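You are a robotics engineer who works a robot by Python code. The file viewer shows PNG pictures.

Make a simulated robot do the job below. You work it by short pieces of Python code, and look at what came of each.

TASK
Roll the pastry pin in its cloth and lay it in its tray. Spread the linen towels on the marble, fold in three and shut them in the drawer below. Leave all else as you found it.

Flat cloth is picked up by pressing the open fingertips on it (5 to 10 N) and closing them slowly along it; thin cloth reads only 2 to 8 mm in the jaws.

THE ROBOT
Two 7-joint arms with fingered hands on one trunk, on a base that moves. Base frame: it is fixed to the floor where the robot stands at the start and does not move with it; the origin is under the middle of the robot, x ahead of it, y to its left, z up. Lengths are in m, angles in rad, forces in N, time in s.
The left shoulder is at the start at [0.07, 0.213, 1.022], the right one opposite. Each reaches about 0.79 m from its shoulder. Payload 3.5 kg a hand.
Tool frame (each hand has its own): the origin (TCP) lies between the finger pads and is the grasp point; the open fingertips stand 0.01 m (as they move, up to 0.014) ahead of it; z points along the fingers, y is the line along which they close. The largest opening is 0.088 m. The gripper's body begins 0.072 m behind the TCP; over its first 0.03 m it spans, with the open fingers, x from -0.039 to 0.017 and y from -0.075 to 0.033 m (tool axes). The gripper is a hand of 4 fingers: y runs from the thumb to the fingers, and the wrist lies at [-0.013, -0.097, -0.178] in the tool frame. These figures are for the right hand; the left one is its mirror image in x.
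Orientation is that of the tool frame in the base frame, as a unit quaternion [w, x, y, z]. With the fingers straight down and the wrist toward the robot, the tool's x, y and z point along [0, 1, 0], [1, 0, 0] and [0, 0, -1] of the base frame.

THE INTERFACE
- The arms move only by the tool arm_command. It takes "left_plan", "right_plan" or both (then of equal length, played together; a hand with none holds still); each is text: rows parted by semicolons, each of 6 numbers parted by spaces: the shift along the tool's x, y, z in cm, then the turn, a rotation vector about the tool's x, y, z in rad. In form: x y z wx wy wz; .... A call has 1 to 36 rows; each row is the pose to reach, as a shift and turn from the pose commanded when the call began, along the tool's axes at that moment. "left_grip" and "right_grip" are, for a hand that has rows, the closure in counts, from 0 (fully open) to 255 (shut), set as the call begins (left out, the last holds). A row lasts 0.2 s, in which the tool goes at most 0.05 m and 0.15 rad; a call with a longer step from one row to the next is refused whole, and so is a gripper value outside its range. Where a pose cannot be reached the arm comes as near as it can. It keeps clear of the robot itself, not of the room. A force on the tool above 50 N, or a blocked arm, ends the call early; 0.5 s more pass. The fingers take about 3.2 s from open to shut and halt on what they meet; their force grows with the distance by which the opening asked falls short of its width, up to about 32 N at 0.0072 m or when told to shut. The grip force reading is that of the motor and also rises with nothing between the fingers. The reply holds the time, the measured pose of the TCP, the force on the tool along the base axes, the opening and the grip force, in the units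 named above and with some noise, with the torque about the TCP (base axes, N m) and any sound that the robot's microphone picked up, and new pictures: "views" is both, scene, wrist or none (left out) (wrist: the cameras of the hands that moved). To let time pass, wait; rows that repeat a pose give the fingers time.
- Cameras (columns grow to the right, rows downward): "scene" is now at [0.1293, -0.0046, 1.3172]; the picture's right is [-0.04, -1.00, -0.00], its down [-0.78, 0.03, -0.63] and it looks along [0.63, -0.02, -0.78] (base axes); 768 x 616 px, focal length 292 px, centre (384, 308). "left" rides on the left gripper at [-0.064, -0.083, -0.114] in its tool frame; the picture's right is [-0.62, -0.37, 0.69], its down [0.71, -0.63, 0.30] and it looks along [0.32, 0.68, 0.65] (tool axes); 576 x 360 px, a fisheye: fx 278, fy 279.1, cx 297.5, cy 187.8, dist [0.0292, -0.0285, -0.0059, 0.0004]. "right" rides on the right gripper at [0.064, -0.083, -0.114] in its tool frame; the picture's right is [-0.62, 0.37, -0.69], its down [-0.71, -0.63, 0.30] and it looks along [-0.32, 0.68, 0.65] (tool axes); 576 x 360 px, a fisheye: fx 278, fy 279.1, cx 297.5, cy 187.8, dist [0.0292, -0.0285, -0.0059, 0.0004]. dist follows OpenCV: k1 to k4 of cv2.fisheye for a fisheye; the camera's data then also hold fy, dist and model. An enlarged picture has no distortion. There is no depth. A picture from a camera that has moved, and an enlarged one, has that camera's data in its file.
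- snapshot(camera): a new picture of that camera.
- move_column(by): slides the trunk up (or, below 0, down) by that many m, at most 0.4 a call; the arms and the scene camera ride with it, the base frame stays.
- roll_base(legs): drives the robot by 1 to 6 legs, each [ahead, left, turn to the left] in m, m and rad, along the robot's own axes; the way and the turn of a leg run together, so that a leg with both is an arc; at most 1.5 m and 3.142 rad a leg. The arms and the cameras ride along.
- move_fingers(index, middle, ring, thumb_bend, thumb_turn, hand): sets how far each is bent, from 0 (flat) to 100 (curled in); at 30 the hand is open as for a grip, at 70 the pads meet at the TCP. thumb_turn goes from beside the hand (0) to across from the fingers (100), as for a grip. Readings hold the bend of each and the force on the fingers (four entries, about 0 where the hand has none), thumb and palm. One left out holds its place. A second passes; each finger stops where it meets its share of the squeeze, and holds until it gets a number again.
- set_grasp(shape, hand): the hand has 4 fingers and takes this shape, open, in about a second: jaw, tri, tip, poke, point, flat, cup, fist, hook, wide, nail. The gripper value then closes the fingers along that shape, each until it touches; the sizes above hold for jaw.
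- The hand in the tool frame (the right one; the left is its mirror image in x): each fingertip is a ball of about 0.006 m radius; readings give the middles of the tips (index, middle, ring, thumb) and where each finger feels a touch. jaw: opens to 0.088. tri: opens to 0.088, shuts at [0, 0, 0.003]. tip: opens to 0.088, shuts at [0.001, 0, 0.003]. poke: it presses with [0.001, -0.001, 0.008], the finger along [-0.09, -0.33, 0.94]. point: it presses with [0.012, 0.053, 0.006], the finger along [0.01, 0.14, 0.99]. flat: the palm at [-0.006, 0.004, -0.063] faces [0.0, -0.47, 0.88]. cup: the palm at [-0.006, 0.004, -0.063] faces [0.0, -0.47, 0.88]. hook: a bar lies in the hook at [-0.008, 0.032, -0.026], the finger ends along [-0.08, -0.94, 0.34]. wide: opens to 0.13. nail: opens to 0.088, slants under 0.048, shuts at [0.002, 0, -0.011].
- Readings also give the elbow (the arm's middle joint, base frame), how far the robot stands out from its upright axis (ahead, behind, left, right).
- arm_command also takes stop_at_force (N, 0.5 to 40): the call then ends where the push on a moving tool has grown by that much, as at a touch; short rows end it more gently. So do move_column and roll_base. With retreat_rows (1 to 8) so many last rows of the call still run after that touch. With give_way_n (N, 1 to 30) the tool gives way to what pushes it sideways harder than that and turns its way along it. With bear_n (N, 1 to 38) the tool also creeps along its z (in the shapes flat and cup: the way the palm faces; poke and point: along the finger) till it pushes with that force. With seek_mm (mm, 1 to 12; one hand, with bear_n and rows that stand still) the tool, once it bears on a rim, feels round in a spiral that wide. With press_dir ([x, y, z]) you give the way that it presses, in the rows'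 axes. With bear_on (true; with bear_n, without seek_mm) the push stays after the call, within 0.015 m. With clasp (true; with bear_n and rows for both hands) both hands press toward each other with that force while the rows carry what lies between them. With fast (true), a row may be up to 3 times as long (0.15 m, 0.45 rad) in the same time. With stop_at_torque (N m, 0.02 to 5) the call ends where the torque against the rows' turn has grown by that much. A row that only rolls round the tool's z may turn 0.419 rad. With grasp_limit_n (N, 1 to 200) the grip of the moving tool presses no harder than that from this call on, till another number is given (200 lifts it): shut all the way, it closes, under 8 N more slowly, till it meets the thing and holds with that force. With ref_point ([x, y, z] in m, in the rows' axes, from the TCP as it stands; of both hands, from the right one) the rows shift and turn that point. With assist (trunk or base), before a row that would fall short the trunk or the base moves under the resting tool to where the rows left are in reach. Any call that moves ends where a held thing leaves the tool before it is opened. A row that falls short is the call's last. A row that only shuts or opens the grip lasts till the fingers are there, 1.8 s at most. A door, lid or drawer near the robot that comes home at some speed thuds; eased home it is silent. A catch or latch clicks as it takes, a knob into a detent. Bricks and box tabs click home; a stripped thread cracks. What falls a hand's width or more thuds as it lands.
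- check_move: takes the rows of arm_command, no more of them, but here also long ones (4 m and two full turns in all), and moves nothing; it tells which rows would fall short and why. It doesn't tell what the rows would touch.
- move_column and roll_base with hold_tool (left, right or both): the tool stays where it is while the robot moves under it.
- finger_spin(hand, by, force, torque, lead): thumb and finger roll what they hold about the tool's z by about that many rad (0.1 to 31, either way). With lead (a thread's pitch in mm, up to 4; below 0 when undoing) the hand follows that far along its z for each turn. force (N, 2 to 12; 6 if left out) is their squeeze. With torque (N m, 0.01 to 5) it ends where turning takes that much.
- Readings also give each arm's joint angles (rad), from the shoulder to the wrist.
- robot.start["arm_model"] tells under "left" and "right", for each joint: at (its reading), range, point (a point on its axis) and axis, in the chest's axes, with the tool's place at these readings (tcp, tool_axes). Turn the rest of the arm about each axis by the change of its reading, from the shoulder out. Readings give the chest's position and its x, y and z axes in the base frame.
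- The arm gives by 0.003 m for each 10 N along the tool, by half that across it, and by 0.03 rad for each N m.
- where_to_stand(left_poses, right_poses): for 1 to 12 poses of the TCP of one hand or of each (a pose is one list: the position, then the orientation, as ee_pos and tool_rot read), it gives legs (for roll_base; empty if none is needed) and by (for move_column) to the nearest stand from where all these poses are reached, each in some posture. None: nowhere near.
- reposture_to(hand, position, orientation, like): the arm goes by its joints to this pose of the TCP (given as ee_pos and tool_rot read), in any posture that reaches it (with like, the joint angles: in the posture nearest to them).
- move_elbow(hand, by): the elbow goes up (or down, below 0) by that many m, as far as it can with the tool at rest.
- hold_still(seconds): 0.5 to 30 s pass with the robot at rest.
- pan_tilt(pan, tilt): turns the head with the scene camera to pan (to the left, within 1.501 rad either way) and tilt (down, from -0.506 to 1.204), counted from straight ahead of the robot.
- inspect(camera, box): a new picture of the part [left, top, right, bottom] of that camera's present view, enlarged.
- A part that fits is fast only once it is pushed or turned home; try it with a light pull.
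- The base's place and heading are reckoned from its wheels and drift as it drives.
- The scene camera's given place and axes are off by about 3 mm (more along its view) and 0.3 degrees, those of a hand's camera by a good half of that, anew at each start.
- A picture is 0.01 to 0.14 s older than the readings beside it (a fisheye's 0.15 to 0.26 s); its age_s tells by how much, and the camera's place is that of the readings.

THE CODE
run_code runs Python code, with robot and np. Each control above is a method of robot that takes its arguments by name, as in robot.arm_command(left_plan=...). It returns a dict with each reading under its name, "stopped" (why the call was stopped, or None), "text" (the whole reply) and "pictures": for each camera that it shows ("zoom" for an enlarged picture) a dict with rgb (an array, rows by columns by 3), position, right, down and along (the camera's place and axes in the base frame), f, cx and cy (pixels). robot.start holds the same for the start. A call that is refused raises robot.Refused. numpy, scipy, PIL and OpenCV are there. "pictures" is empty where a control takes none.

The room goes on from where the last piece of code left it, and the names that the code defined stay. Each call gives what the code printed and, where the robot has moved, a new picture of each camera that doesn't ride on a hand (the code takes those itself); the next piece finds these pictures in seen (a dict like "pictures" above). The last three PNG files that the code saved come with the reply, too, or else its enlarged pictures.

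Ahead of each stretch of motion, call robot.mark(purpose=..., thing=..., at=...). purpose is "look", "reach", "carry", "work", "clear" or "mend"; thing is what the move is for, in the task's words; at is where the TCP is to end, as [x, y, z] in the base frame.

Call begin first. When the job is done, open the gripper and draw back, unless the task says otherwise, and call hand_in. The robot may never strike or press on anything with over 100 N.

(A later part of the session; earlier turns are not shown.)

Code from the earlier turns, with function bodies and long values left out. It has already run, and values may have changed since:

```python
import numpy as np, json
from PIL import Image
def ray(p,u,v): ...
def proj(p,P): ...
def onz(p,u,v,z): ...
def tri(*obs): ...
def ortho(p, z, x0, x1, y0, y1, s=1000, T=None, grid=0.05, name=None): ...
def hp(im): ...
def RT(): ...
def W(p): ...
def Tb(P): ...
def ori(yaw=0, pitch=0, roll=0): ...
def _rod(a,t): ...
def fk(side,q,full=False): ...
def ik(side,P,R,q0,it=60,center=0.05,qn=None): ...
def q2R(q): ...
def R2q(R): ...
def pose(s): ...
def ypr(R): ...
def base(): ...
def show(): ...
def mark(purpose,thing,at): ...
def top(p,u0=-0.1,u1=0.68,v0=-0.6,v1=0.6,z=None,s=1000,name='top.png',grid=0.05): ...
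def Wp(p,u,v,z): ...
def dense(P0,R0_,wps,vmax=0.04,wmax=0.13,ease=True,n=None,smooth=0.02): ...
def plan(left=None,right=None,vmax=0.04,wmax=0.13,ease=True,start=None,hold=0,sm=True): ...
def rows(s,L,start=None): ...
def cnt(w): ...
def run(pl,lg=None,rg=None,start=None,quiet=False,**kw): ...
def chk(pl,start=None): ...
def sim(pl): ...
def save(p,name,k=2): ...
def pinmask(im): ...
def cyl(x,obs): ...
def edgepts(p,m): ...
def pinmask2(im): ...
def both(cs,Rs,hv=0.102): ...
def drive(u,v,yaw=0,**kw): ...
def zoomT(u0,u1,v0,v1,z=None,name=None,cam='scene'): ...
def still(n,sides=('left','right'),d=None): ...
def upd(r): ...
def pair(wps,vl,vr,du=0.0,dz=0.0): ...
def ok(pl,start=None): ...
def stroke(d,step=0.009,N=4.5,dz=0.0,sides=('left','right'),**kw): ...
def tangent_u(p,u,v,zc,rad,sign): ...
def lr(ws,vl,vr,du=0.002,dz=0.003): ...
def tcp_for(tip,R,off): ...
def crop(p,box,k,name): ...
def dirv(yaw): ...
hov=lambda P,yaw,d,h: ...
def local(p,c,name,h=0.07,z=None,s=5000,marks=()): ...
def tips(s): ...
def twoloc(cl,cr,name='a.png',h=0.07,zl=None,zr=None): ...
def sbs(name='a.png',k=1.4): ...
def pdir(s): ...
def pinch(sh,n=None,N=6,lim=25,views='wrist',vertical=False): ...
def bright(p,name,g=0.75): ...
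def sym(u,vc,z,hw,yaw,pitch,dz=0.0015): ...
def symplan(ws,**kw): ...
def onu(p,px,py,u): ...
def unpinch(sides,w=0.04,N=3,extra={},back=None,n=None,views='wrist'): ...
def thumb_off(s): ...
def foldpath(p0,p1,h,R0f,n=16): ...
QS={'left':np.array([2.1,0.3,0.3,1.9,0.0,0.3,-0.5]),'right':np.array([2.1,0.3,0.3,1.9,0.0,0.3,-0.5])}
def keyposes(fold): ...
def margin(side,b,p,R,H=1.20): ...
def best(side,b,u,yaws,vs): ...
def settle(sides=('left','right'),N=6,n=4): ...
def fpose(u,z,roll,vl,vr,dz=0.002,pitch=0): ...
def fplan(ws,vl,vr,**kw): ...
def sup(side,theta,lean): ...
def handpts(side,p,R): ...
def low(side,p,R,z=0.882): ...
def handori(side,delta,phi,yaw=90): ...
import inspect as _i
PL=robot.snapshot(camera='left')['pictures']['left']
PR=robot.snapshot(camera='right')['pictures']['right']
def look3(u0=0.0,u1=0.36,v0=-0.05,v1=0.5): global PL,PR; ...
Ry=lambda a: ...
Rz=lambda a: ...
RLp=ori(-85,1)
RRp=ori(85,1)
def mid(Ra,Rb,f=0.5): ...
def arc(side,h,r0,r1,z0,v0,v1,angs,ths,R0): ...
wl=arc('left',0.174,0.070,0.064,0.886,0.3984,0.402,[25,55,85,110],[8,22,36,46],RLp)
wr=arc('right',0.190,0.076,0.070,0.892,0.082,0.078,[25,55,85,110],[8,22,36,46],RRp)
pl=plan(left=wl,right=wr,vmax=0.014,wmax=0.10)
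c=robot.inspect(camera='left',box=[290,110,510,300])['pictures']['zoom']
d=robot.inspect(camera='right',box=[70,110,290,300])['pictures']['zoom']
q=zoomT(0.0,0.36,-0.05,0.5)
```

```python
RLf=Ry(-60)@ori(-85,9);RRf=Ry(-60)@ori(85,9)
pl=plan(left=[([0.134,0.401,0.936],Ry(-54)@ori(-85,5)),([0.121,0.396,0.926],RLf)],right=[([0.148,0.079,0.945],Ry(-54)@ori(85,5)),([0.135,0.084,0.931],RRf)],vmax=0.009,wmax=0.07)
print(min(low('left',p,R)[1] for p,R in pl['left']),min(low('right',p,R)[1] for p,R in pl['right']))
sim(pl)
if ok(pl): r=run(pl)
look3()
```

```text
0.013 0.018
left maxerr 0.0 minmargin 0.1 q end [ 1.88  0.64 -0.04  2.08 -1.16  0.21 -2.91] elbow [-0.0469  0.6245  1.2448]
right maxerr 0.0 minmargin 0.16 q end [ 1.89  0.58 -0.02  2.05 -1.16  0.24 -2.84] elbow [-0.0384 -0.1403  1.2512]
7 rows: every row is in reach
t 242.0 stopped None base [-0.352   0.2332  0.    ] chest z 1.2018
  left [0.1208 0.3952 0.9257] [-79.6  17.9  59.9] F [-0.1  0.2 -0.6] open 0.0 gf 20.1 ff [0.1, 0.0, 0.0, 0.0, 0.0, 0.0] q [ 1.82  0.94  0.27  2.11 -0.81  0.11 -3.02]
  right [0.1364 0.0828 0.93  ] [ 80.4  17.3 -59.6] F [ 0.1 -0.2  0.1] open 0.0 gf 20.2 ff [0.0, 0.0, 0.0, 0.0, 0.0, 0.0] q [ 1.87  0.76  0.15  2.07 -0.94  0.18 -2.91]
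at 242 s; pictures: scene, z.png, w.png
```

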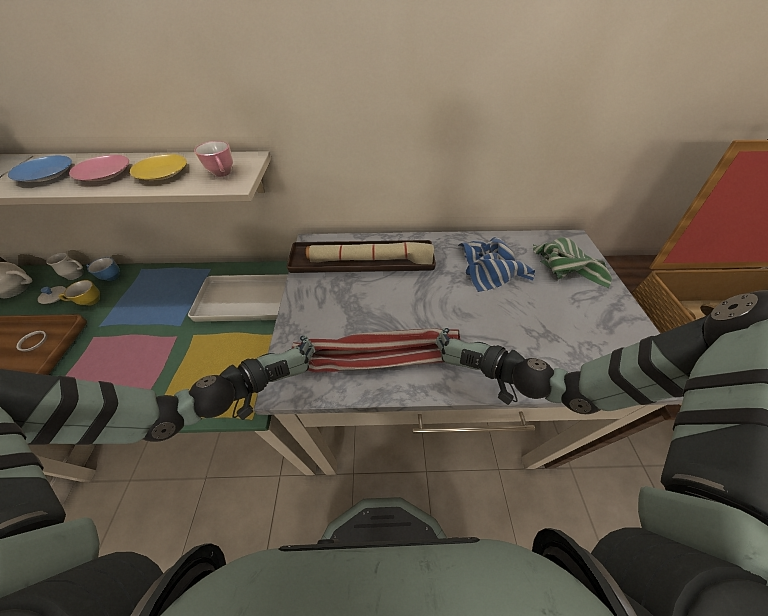

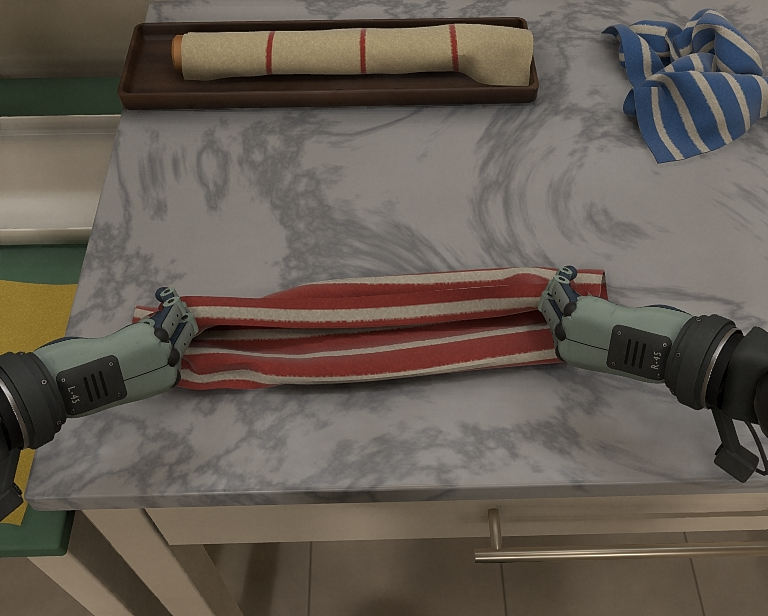

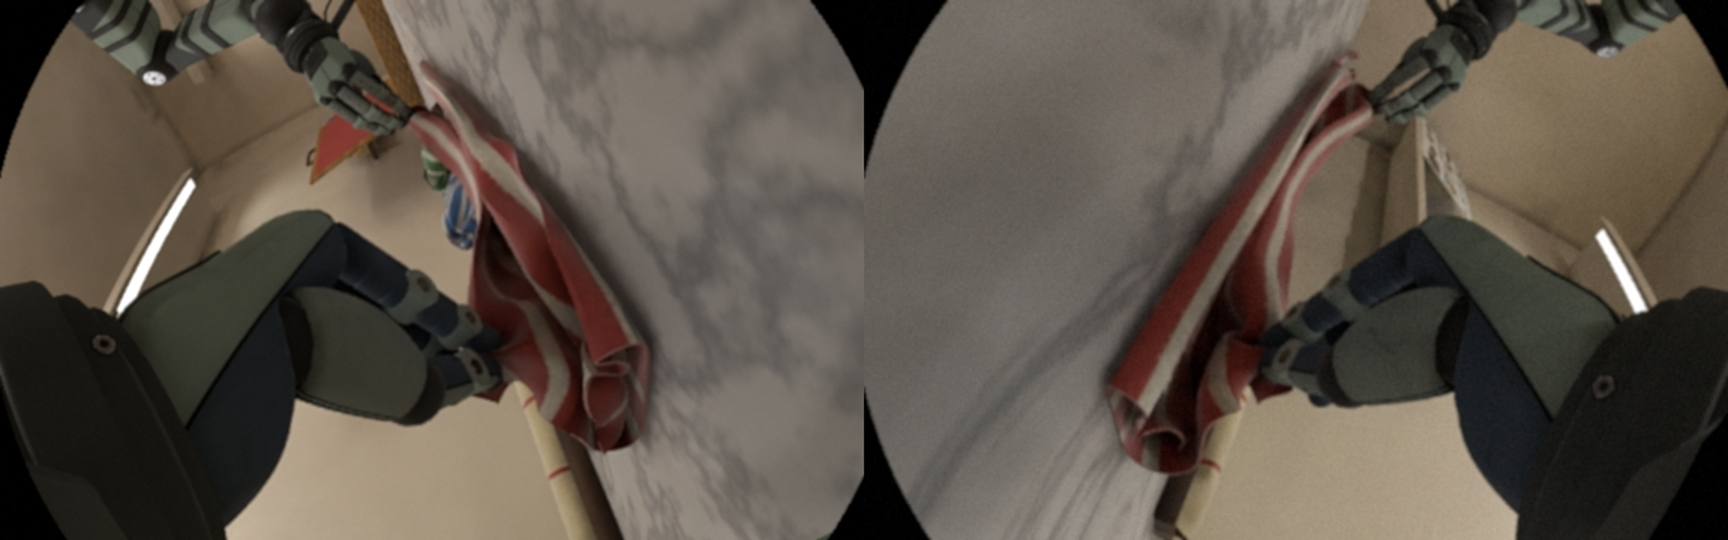

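```python
pL,RL=pose('left');pR,RR=pose('right')
mark('clear','red linen towel',pL+[-0.03,0.02,0.04])
def rel(p,R,sg,R1):
    L=[(p+np.array([-0.0015*i,sg*0.003*i,0]),R) for i in range(1,6)]
    p1=L[-1][0]
    for f,d in((0.15,[-0.008,0.001,0.004]),(0.35,[-0.016,0.001,0.012]),(0.6,[-0.02,0,0.024]),(0.85,[-0.018,-0.004,0.034]),(1,[-0.015,-0.006,0.038])):
        L.append((p1+np.array(d)*[1,sg,1],mid(R,R1,f)))
    return L
pl={'left':rel(pL,RL,1,Ry(-32)@ori(-85,5)),'right':rel(pR,RR,-1,Ry(-32)@ori(85,5))}
print(min(low('left',p,R)[1] for p,R in pl['left']),min(low('right',p,R)[1] for p,R in pl['right']))
if ok(pl): r=run(pl,lg=0.032,rg=0.032)
look3()
```

```text
0.012 0.017
10 rows: every row is in reach
t 244.5 stopped None base [-0.352   0.2332  0.    ] chest z 1.2027
  left [0.0985 0.4045 0.964 ] [-84.3   8.   31.7] F [-0.2  0.3 -0.4] open 0.0335 gf 0.1 ff [0.0, 0.1, 0.1, 0.0, 0.1, 0.1] q [ 2.39  0.74  0.03  2.22 -0.39  0.01 -2.24]
  right [0.1136 0.0742 0.9681] [ 84.    7.9 -31.8] F [-0.1 -0.3  0. ] open 0.0321 gf 0.1 ff [0.0, 0.0, 0.0, 0.0, 0.0, 0.0] q [ 2.37  0.58 -0.    2.17 -0.52  0.04 -2.15]
at 244 s; pictures: scene, z.png, w.png
```

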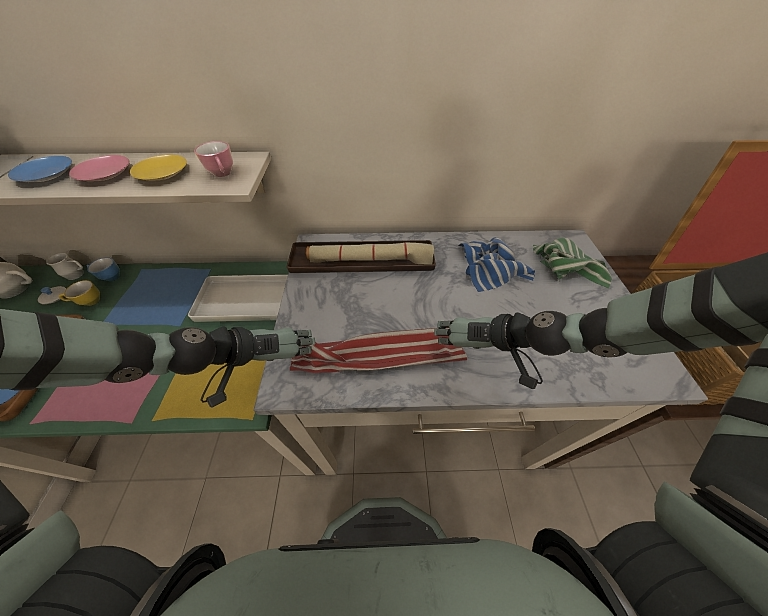

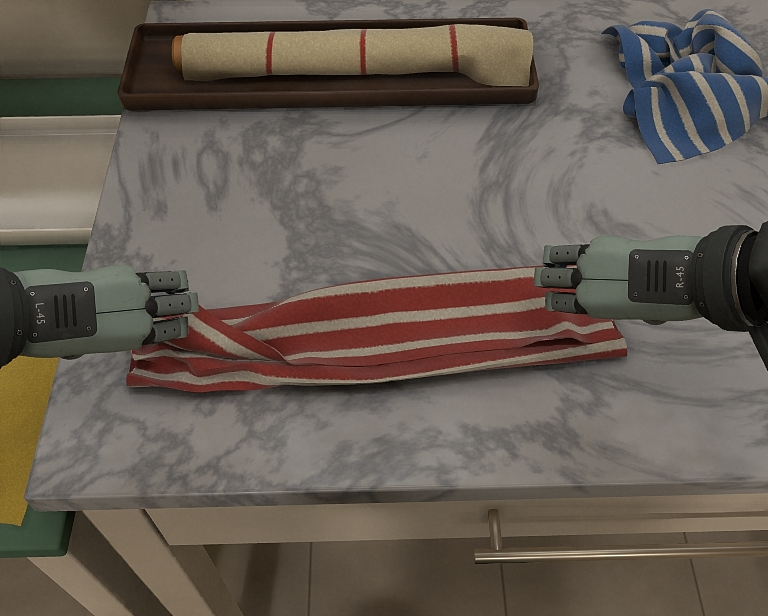

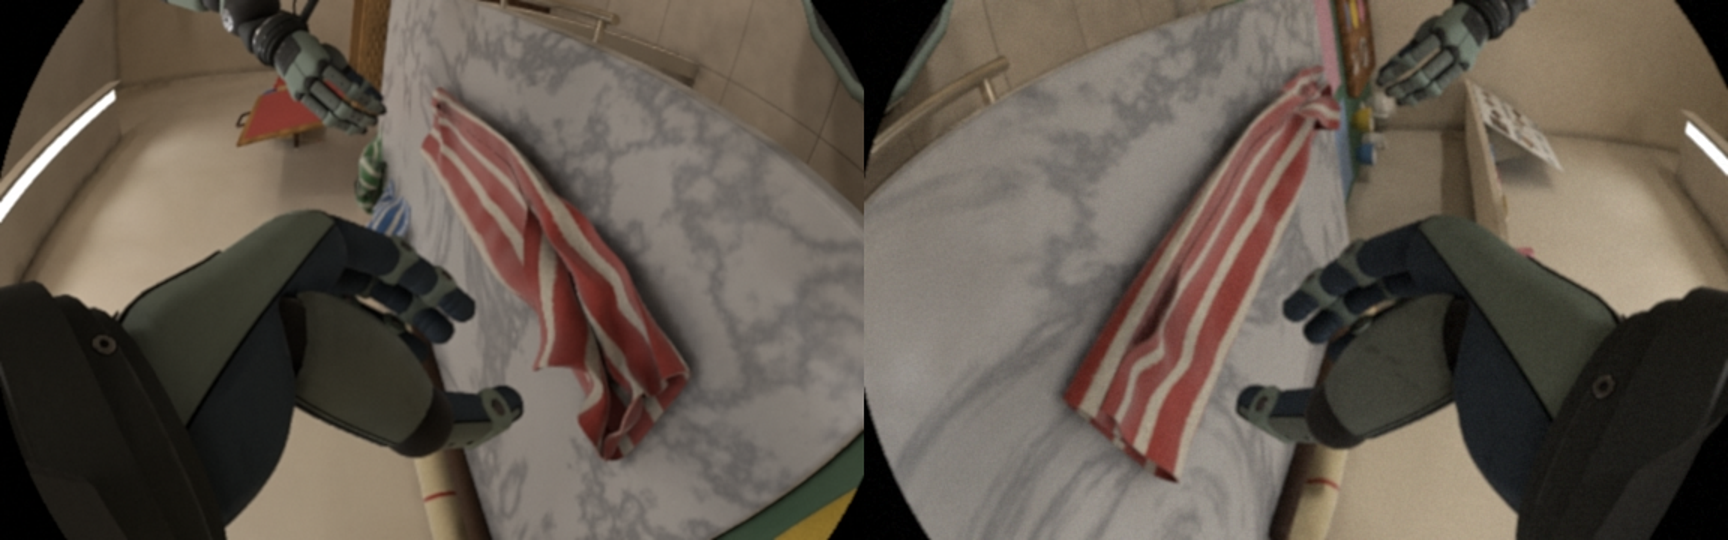

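```python
c=robot.inspect(camera='left',box=[310,130,490,320])['pictures']['zoom'];d=robot.inspect(camera='right',box=[240,30,340,130])['pictures']['zoom']
e=zoomT(0.06,0.22,0.26,0.47,name='b.png')
Image.fromarray(np.hstack([c['rgb'],d['rgb']])).save('a.png');print(c['rgb'].shape,d['rgb'].shape)
im=top(c,0.05,0.25,0.22,0.47,z=0.886,s=4000,name='c.png',grid=0.02)
```

```text
(576, 576, 3) (576, 576, 3)
at 244 s; pictures: b.png, a.png, c.png
```

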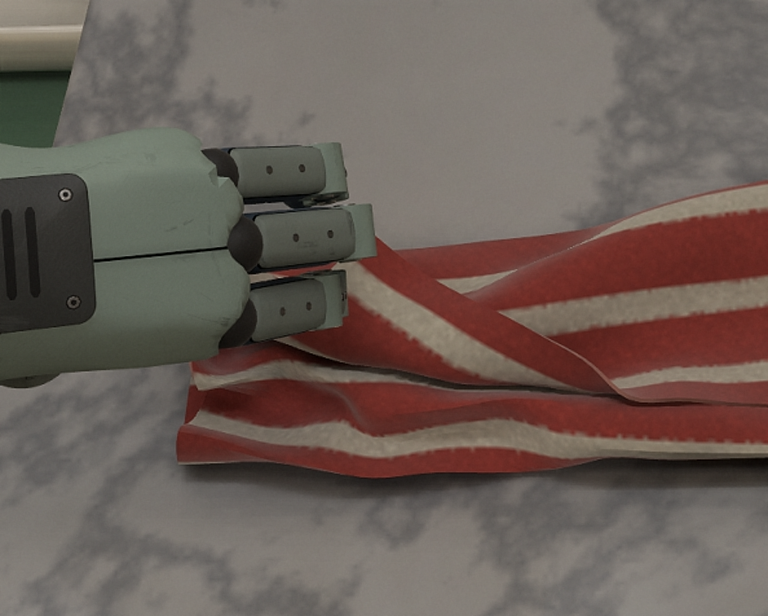

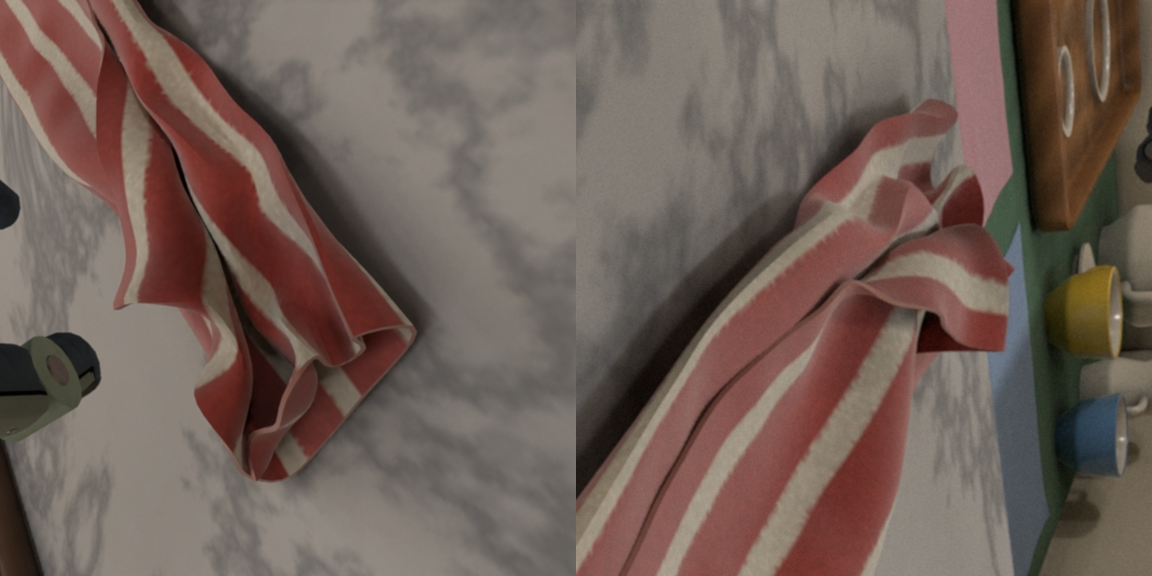

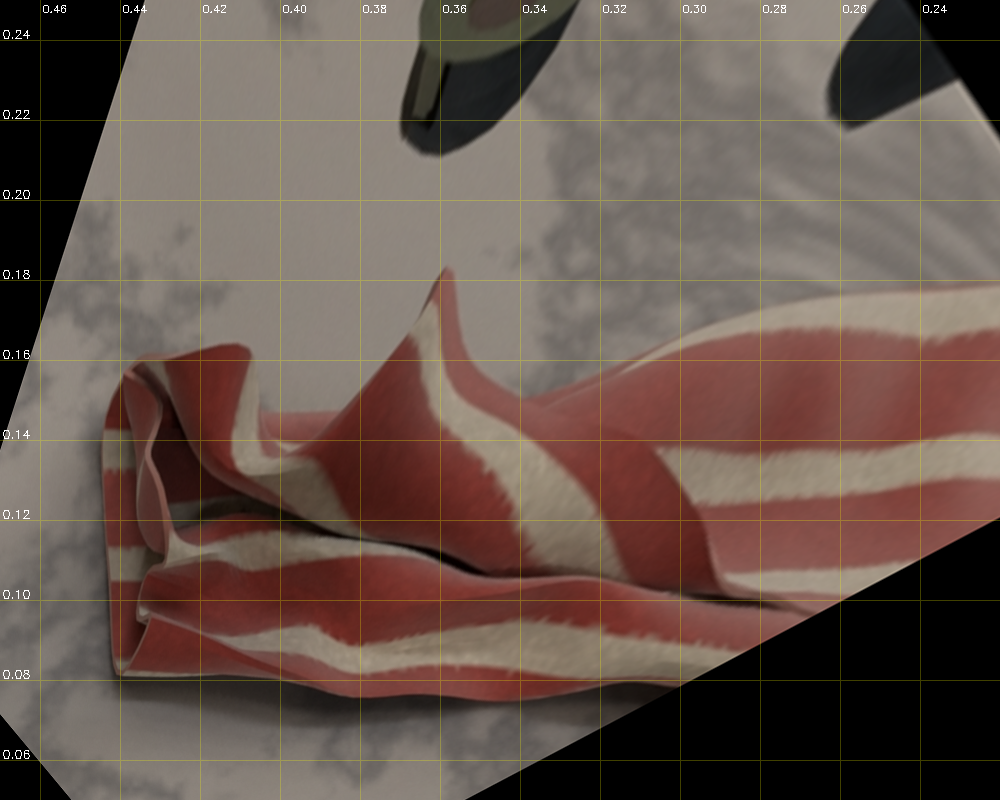

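```python
print(tri((c,113,307),(d,429,350)))
print(tri((c,262,480),(d,340,375)))
RB=ori(-35,1)
pL,RL=pose('left');pR,RR=pose('right')
pl=plan(left=[([0.17,0.36,0.955],mid(RL,RB,0.7)),([0.208,0.345,0.925],RB),([0.207,0.346,0.900],RB),([0.13,0.392,0.899],RB),([0.055,0.436,0.899],RB),([0.04,0.445,0.93],RB)],
        right=[([0.115,0.03,0.975],RR),([0.11,0.0,0.98],RR),([0.105,-0.02,0.98],RR),([0.10,-0.03,0.98],RR),([0.10,-0.04,0.98],RR),([0.10,-0.045,0.98],RR)],vmax=0.018,wmax=0.14)
sim(pl);print(ok(pl))
```

```text
(array([0.7126, 0.0599, 0.916 ]), [0.0052, 0.0052])
(array([0.7524, 0.101 , 0.8733]), [0.0018, 0.0018])
left maxerr 0.0 minmargin 0.14 q end [ 2.4   1.02  0.27  2.38  0.29  0.34 -1.26] elbow [-0.1531  0.6966  1.3012]
right maxerr 0.0 minmargin 0.36 q end [ 2.39  0.5  -0.54  2.01 -1.01 -0.24 -2.14] elbow [-0.0917 -0.1314  1.3714]
23 rows: every row is in reach
True
at 244 s; pictures: scene
```

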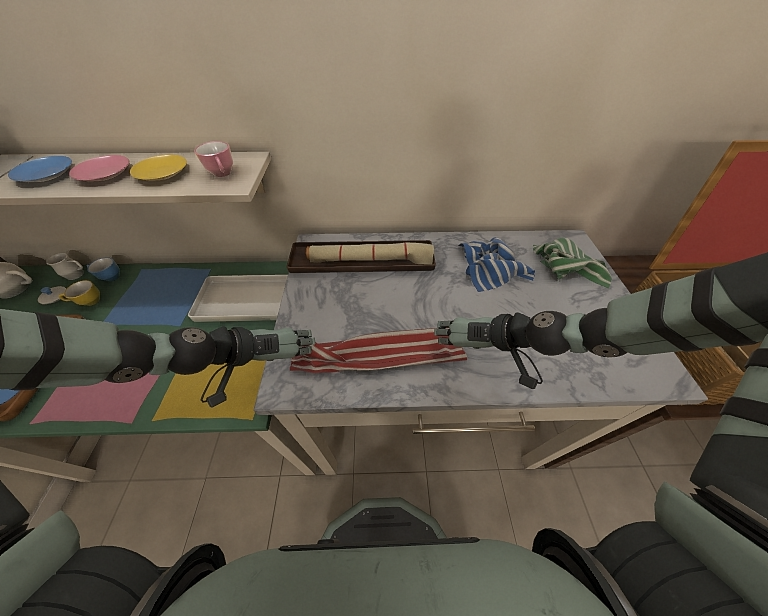

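```python
print(Tb(np.array([0.7126,0.0599,0.916])))
pl=plan(left=[([0.17,0.36,0.955],mid(RL,RB,0.7)),([0.208,0.345,0.925],RB),([0.207,0.346,0.900],RB),([0.13,0.392,0.899],RB),([0.058,0.435,0.899],RB),([0.04,0.447,0.935],RB)],vmax=0.018,wmax=0.14)
if ok(pl):
    mark('mend','red linen towel',[0.058,0.435,0.899])
    r=run(pl)
look3()
```

```text
[0.1461 0.3845 0.916 ]
23 rows: every row is in reach
t 249.5 stopped None base [-0.352   0.2332  0.    ] chest z 1.2011
  left [0.0397 0.4469 0.9346] [-35.1   0.9  -0.2] F [-0.4  0.2 -0.1] open 0.0335 gf 0.0 ff [0.0, 0.1, 0.1, 0.0, 0.0, 0.0] q [ 2.51  0.76 -0.    2.39 -0.03  0.31 -1.22]
  right [0.1136 0.0743 0.9679] [ 83.9   8.  -31.9] F [-0.2 -0.1 -0.2] open 0.0321 gf 0.1 ff [0.1, 0.0, 0.0, 0.0, 0.0, 0.1] q [ 2.37  0.58 -0.01  2.17 -0.52  0.03 -2.15]
at 249 s; pictures: scene, z.png, w.png
```

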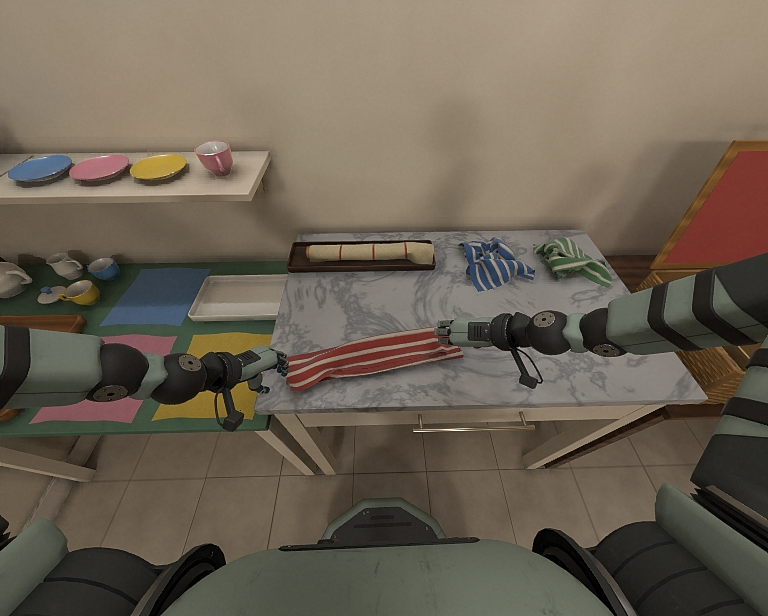

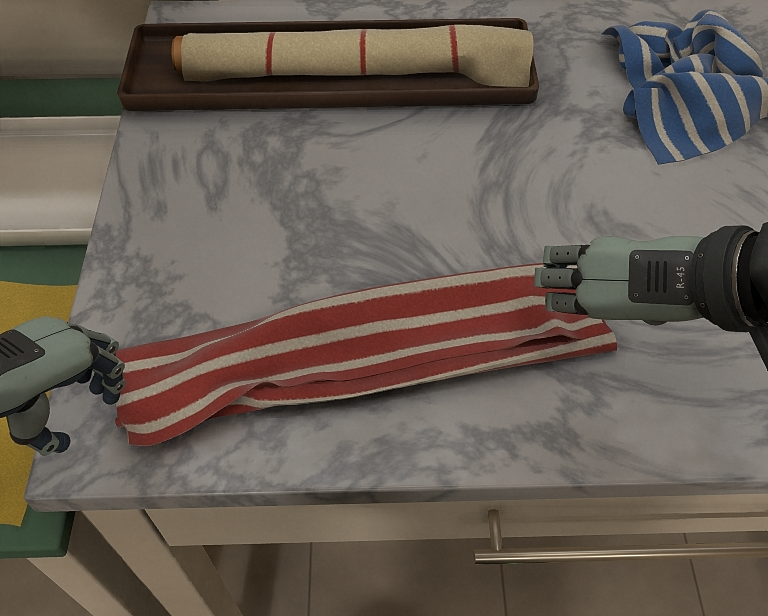

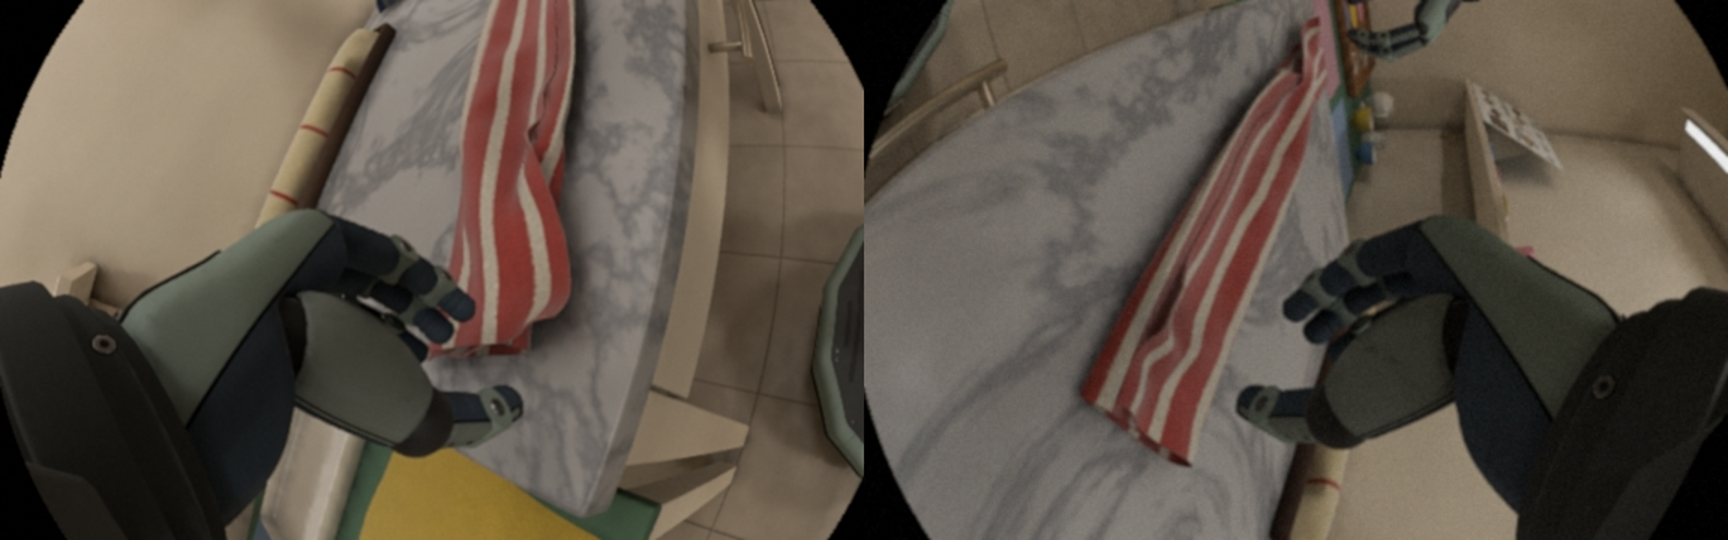

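```python
q=zoomT(0.0,0.30,-0.05,0.52)
im=top(q,0.0,0.25,-0.01,0.49,z=0.886,s=2800,name='a.png',grid=0.02)
c=robot.inspect(camera='left',box=[260,90,420,260])['pictures']['zoom'];d=robot.inspect(camera='right',box=[120,150,290,320])['pictures']['zoom']
Image.fromarray(np.hstack([c['rgb'],d['rgb']])).save('b.png')
h=robot.inspect(camera='scene',box=[390,380,560,470])['pictures']['zoom'];Image.fromarray(h['rgb']).save('c.png')
```

```text
at 249 s; pictures: a.png, b.png, c.png
```

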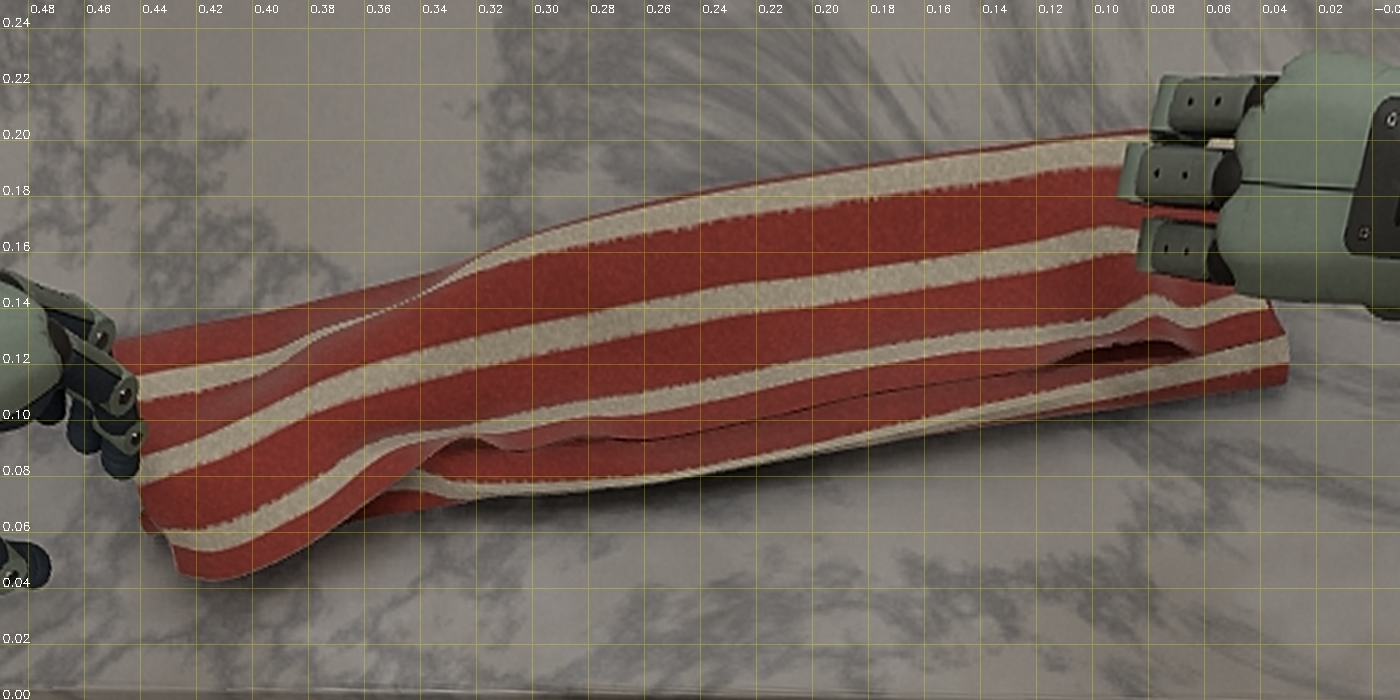

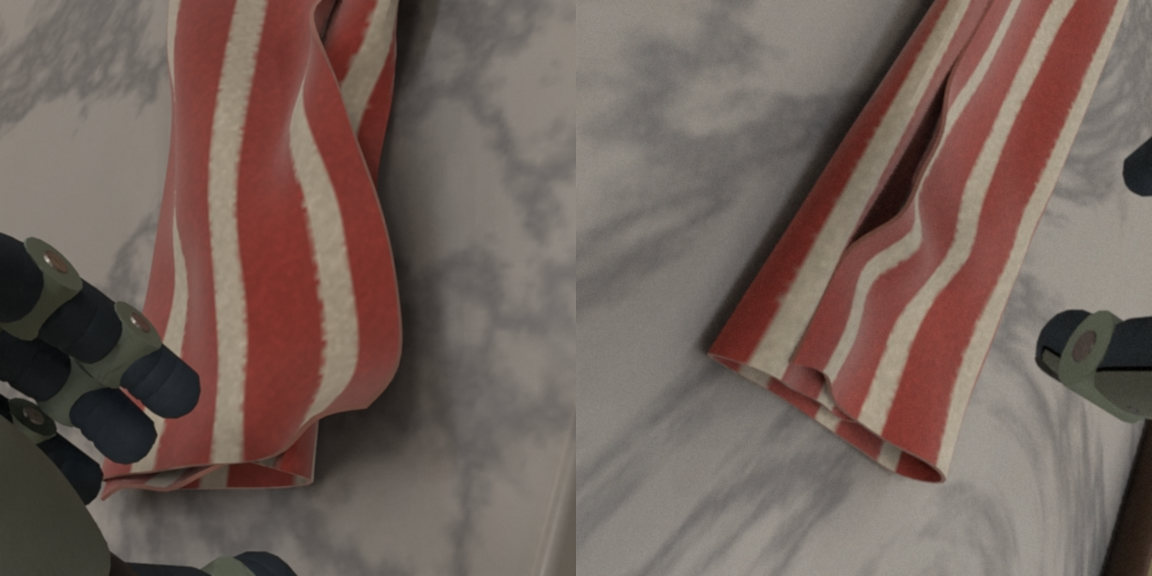

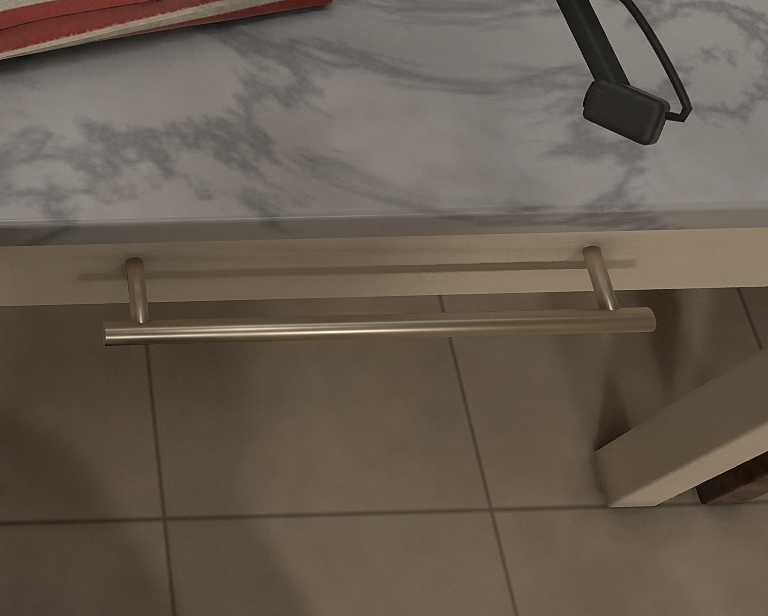

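```python
c=robot.inspect(camera='left',box=[440,0,540,100])['pictures']['zoom'];d=robot.inspect(camera='right',box=[10,20,120,130])['pictures']['zoom']
Image.fromarray(np.hstack([c['rgb'],d['rgb']])).save('b.png')
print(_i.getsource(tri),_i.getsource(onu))
```

```text
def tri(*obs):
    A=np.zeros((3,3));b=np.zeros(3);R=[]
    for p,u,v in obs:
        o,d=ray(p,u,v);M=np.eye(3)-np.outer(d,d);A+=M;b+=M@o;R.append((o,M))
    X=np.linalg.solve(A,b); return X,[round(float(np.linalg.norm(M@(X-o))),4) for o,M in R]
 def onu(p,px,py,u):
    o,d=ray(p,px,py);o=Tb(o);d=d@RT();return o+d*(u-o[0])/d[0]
at 249 s; pictures: b.png
```

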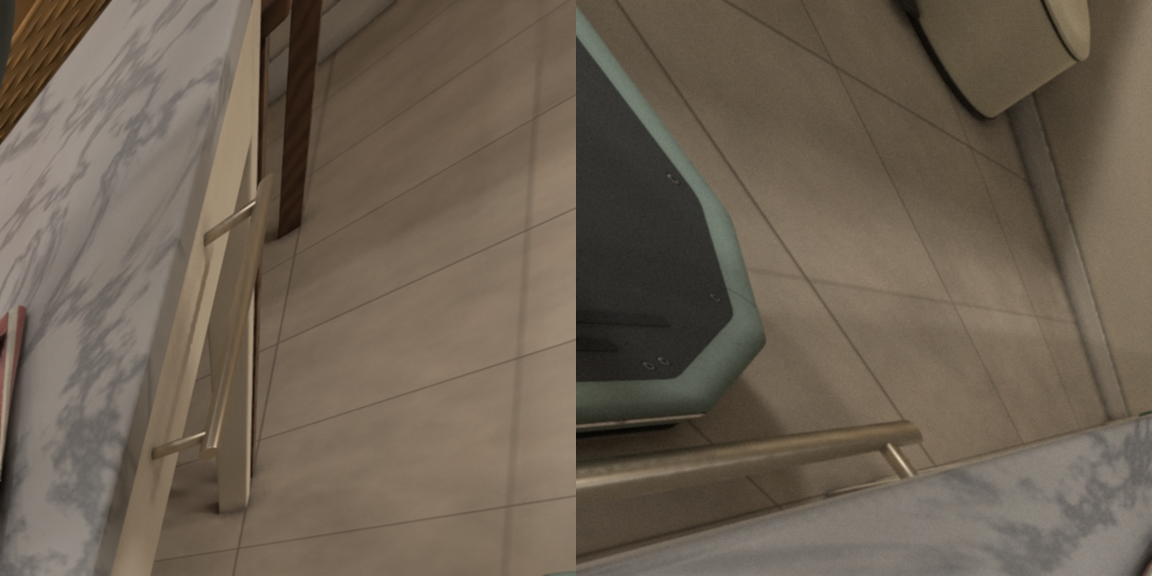

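```python
def T3(*o):
    X,e=tri(*o);return Tb(X).round(4),e
print('bar L',T3((h,104,335),(c,210,455),(d,918-576,434)))
print('bar L sc+left',T3((h,104,335),(c,210,455)),'sc+right',T3((h,104,335),(d,918-576,434)))
print('post L root',T3((h,134,261),(c,154,453)))
print('bar R',T3((h,655,319),(c,268,178)))
print('post R root',T3((h,591,249),(c,205,240)))
for bu in(-0.45,-0.5):
  for pit in(45,55,65):
    print(bu,pit,[round(margin('right',(bu,0.233,0),[u,0.02,0.80],ori(0,pit))[0],2) for u in(-0.04,-0.1,-0.15,-0.2)])
```

```text
bar L (array([-0.0184,  0.1597,  0.7713]), [0.0055, 0.0066, 0.0058])
bar L sc+left (array([-0.0189,  0.1541,  0.7625]), [0.0042, 0.0042]) sc+right (array([-0.0165,  0.1563,  0.7803]), [0.0031, 0.0031])
post L root (array([0.019 , 0.1336, 0.7641]), [0.0042, 0.0042])
bar R (array([-0.0216, -0.1419,  0.7641]), [0.0039, 0.0039])
post R root (array([ 0.0175, -0.1218,  0.7605]), [0.0043, 0.0043])
-0.45 45 [np.float64(-0.08), np.float64(-0.61), np.float64(-1.15), np.float64(-1.79)]
-0.45 55 [np.float64(-0.5), np.float64(-1.09), np.float64(-1.68), np.float64(-2.35)]
-0.45 65 [np.float64(-0.88), np.float64(-1.52), np.float64(-2.14), np.float64(-2.8)]
-0.5 45 [np.float64(0.13), np.float64(-0.16), np.float64(-0.61), np.float64(-1.15)]
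-0.5 55 [np.float64(-0.09), np.float64(-0.59), np.float64(-1.09), np.float64(-1.68)]
-0.5 65 [np.float64(-0.43), np.float64(-0.98), np.float64(-1.52), np.float64(-2.14)]
at 249 s; pictures: none, as the robot has not moved
```

```python
print(QS)
for H in(1.2,1.1,1.0):
 for bu in(-0.5,-0.56):
  for pit,yw in((35,0),(45,0),(35,20)):
    o=[margin('right',(bu,0.233,0),[u,0.02,0.775],ori(yw,pit),H=H) for u in(-0.02,-0.1,-0.18,-0.26)]
    print(H,bu,pit,yw,[float(round(x[0],2)) for x in o],o[1][1].round(2))
```

```text
{'left': array([ 2.1,  0.3,  0.3,  1.9,  0. ,  0.3, -0.5]), 'right': array([ 2.1,  0.3,  0.3,  1.9,  0. ,  0.3, -0.5])}
1.2 -0.5 35 0 [0.34, 0.14, -0.31, -1.08] [ 1.36 -0.19 -0.29  1.99 -0.52  1.87 -0.18]
1.2 -0.5 45 0 [0.21, -0.1, -0.78, -1.63] [ 1.26 -0.14 -0.24  1.88 -0.4   2.01 -0.14]
1.2 -0.5 35 20 [0.2, 0.18, 0.11, 0.03] [ 0.9   0.94  0.7   1.84 -1.29  0.35 -2.16]
1.2 -0.56 35 0 [0.5, 0.28, 0.07, -0.49] [ 1.43 -0.12 -0.29  1.85 -0.69  1.67 -0.38]
1.2 -0.56 45 0 [0.41, 0.15, -0.26, -0.98] [ 1.32 -0.13 -0.29  1.75 -0.57  1.86 -0.28]
1.2 -0.56 35 20 [0.29, 0.2, 0.16, 0.09] [ 1.15  0.77  0.45  1.69 -1.27  0.51 -1.88]
1.1 -0.5 35 0 [0.2, 0.12, -0.62, -1.65] [ 1.71 -0.17 -0.19  2.36 -0.22  1.89  0.04]
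1.1 -0.5 45 0 [0.18, -0.28, -1.34, -2.6] [ 1.57 -0.14 -0.18  2.28 -0.22  2.01  0.01]
1.1 -0.5 35 20 [0.31, 0.24, 0.1, 0.01] [ 1.29  1.13  0.46  2.26 -1.23  0.4  -2.3 ]
1.1 -0.56 35 0 [0.45, 0.17, 0.04, -0.86] [ 1.77 -0.23 -0.29  2.22 -0.48  1.66 -0.11]
1.1 -0.56 45 0 [0.29, 0.11, -0.5, -1.73] [ 1.66 -0.19 -0.25  2.15 -0.38  1.9  -0.07]
1.1 -0.56 35 20 [0.38, 0.29, 0.21, 0.08] [ 1.53  0.94  0.3   2.09 -1.17  0.53 -2.  ]
1.0 -0.5 35 0 [0.1, -0.5, -0.85, -1.16] [2.15 0.16 0.06 2.51 0.26 1.76 0.09]
1.0 -0.5 45 0 [0.13, -0.16, -0.84, -2.14] [ 1.96  0.02 -0.03  2.51  0.08  2.01  0.09]
1.0 -0.5 35 20 [0.21, -0.2, -1.0, -1.27] [ 2.13  1.31 -0.08  2.51 -0.96  0.51 -2.24]
1.0 -0.56 35 0 [0.31, 0.04, -0.69, -0.78] [ 2.21 -0.14 -0.1   2.48  0.05  1.52  0.22]
1.0 -0.56 45 0 [0.21, 0.07, -0.24, -1.12] [ 2.05 -0.13 -0.14  2.44 -0.11  1.8   0.09]
1.0 -0.56 35 20 [0.43, 0.14, -0.41, -1.15] [ 2.13  1.   -0.01  2.38 -0.97  0.59 -1.88]
at 249 s; pictures: none, as the robot has not moved
```

```python
for bu in(-0.5,-0.53):
 for v in(0.06,0.0,-0.08):
  for pit,yw in((22,0),(30,0),(22,12),(30,12),(30,-12)):
    o=[margin('right',(bu,0.233,0),[u,v,0.775],ori(yw,pit)) for u in(-0.02,-0.1,-0.18,-0.24)]
    print(bu,v,pit,yw,[float(round(x[0],2)) for x in o],o[3][1].round(2))
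```

```text
-0.5 0.06 22 0 [0.54, 0.42, 0.15, -0.16] [ 1.24 -0.05  0.04  2.28 -0.12  2.01 -0.13]
-0.5 0.06 30 0 [0.45, 0.25, -0.05, -0.6] [ 1.13 -0.07  0.03  2.21 -0.11  2.01 -0.11]
-0.5 0.06 22 12 [0.55, -0.53, -0.02, -0.03] [ 0.22  0.94  1.14  2.22 -1.47  0.4  -2.8 ]
-0.5 0.06 30 12 [0.06, -0.81, -0.09, -0.06] [ 0.11  0.92  1.22  2.12 -1.47  0.22 -2.76]
-0.5 0.06 30 -12 [0.45, 0.16, -0.2, -0.72] [ 1.    0.31  0.48  2.19  0.26  2.01 -0.15]
-0.5 0.0 22 0 [0.57, 0.13, 0.06, -0.2] [ 1.14 -0.3  -0.41  2.27 -0.47  2.01  0.04]
-0.5 0.0 30 0 [0.39, 0.14, -0.08, -0.62] [ 1.08 -0.2  -0.32  2.2  -0.34  2.01  0.03]
-0.5 0.0 22 12 [0.42, 0.22, 0.14, 0.06] [ 0.38  1.13  0.96  2.19 -1.41  0.33 -2.56]
-0.5 0.0 30 12 [0.18, 0.15, 0.07, 0.01] [ 0.19  1.09  1.12  2.08 -1.46  0.16 -2.55]
-0.5 0.0 30 -12 [0.51, 0.25, -0.05, -0.59] [ 1.13  0.18  0.1   2.21 -0.02  2.01 -0.02]
-0.5 -0.08 22 0 [0.46, 0.2, 0.1, -0.02] [ 0.36  1.25  0.96  2.12 -1.47  0.36 -2.34]
-0.5 -0.08 30 0 [0.1, 0.09, -0.01, -0.15] [ 0.03  1.19  1.29  2.02 -1.47  0.2  -2.37]
-0.5 -0.08 22 12 [0.44, 0.31, 0.23, 0.13] [ 0.72  1.3   0.6   2.07 -1.34  0.21 -2.24]
-0.5 -0.08 30 12 [0.26, 0.21, 0.12, 0.02] [ 0.37  1.26  0.91  1.95 -1.45  0.08 -2.25]
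-0.5 -0.08 30 -12 [0.58, 0.28, 0.02, -0.45] [ 1.09 -0.   -0.36  2.16 -0.36  2.01  0.15]
-0.53 0.06 22 0 [0.55, 0.48, 0.26, 0.04] [ 1.33 -0.06  0.03  2.26 -0.16  1.96 -0.16]
-0.53 0.06 30 0 [0.49, 0.36, 0.08, -0.31] [ 1.22 -0.07  0.02  2.18 -0.14  2.01 -0.13]
-0.53 0.06 22 12 [0.61, 0.04, -0.03, -0.02] [ 0.41  0.92  1.02  2.2  -1.47  0.51 -2.72]
-0.53 0.06 30 12 [0.38, -0.26, -0.19, -0.06] [ 0.27  0.91  1.13  2.1  -1.47  0.32 -2.71]
-0.53 0.06 30 -12 [0.56, 0.26, 0.01, -0.45] [ 1.06  0.37  0.55  2.16  0.35  2.01 -0.15]
-0.53 0.0 22 0 [0.64, 0.29, 0.06, 0.03] [ 1.22 -0.33 -0.45  2.25 -0.54  1.98  0.02]
-0.53 0.0 30 0 [0.51, 0.18, 0.07, -0.34] [ 1.16 -0.22 -0.35  2.18 -0.4   2.01  0.01]
-0.53 0.0 22 12 [0.58, 0.24, 0.18, 0.1] [ 0.57  1.11  0.86  2.17 -1.37  0.42 -2.48]
-0.53 0.0 30 12 [0.27, 0.17, 0.11, 0.04] [ 0.35  1.09  1.04  2.07 -1.43  0.24 -2.5 ]
-0.53 0.0 30 -12 [0.62, 0.35, 0.08, -0.31] [ 1.21  0.2   0.12  2.19  0.    2.01 -0.04]
-0.53 -0.08 22 0 [0.65, 0.21, 0.15, 0.04] [ 0.57  1.23  0.83  2.11 -1.42  0.44 -2.28]
-0.53 -0.08 30 0 [0.33, 0.11, 0.03, -0.07] [ 0.24  1.19  1.15  2.   -1.47  0.29 -2.33]
-0.53 -0.08 22 12 [0.53, 0.34, 0.27, 0.19] [ 0.91  1.27  0.49  2.05 -1.28  0.28 -2.17]
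-0.53 -0.08 30 12 [0.32, 0.23, 0.16, 0.07] [ 0.55  1.25  0.81  1.94 -1.39  0.15 -2.2 ]
-0.53 -0.08 30 -12 [0.66, 0.39, 0.11, -0.2] [ 1.16 -0.04 -0.41  2.14 -0.45  2.01  0.11]
at 249 s; pictures: none, as the robot has not moved
```

```python
mark('reach','drawer',[-0.05,0.07,0.82])
drive(-0.52,0.22,0);show()
RH=ori(0,28);pR,RR=pose('right')
pl=plan(right=[([-0.075,0.065,0.92],mid(RR,RH,0.55)),([-0.065,0.06,0.85],RH),([-0.052,0.06,0.825],RH)],vmax=0.025,wmax=0.14)
sim(pl)
print(max(max(v[0][0]+v[1] for v in handpts('right',p,R).values()) for p,R in pl['right']))
if ok(pl): r=run(pl,rg=0.036)
h=zoomT(-0.08,0.04,-0.16,0.2,z=0.76,name='z.png')
PR=robot.snapshot(camera='right')['pictures']['right'];Image.fromarray(PR['rgb']).resize((1152,720)).save('w.png')
```

```text
t 251.5 stopped None base [-0.5234  0.2211 -0.006 ] chest z 1.2013
  left [-0.1317  0.4315  0.9347] [-35.2   1.   -0.1] F [0.1 0.7 0.2] open 0.0335 gf 0.1 ff [0.0, 0.1, 0.0, 0.0, 0.0, 0.0] q [ 2.51  0.76 -0.    2.39 -0.03  0.31 -1.22]
  right [-0.0586  0.0588  0.9682] [ 83.8   8.  -31.9] F [ 0.  -0.1 -0.3] open 0.0321 gf 0.1 ff [0.0, 0.0, 0.0, 0.1, 0.0, 0.0] q [ 2.37  0.58 -0.01  2.17 -0.52  0.03 -2.15]
right maxerr 0.0 minmargin 0.16 q end [ 0.76  0.78  1.28  1.98 -1.19  0.95 -2.44] elbow [-0.3028 -0.1802  1.0294]
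-0.034209087644183796
14 rows: every row is in reach
t 254.9 stopped None base [-0.5234  0.221  -0.006 ] chest z 1.2012
  left [-0.1314  0.4315  0.9345] [-35.2   1.   -0.1] F [-0.   0.5 -0.2] open 0.0335 gf 0.0 ff [0.0, 0.0, 0.0, 0.0, 0.1, 0.0] q [ 2.5   0.76 -0.    2.39 -0.03  0.31 -1.22]
  right [-0.0519  0.0593  0.8245] [ 0.1 28.   0.1] F [-0.  -0.2 -0.1] open 0.0354 gf 0.1 ff [0.0, 0.1, 0.0, 0.1, 0.0, 0.0] q [ 0.91  0.74  1.07  1.98 -1.29  1.   -2.38]
at 255 s; pictures: scene, z.png, w.png
```

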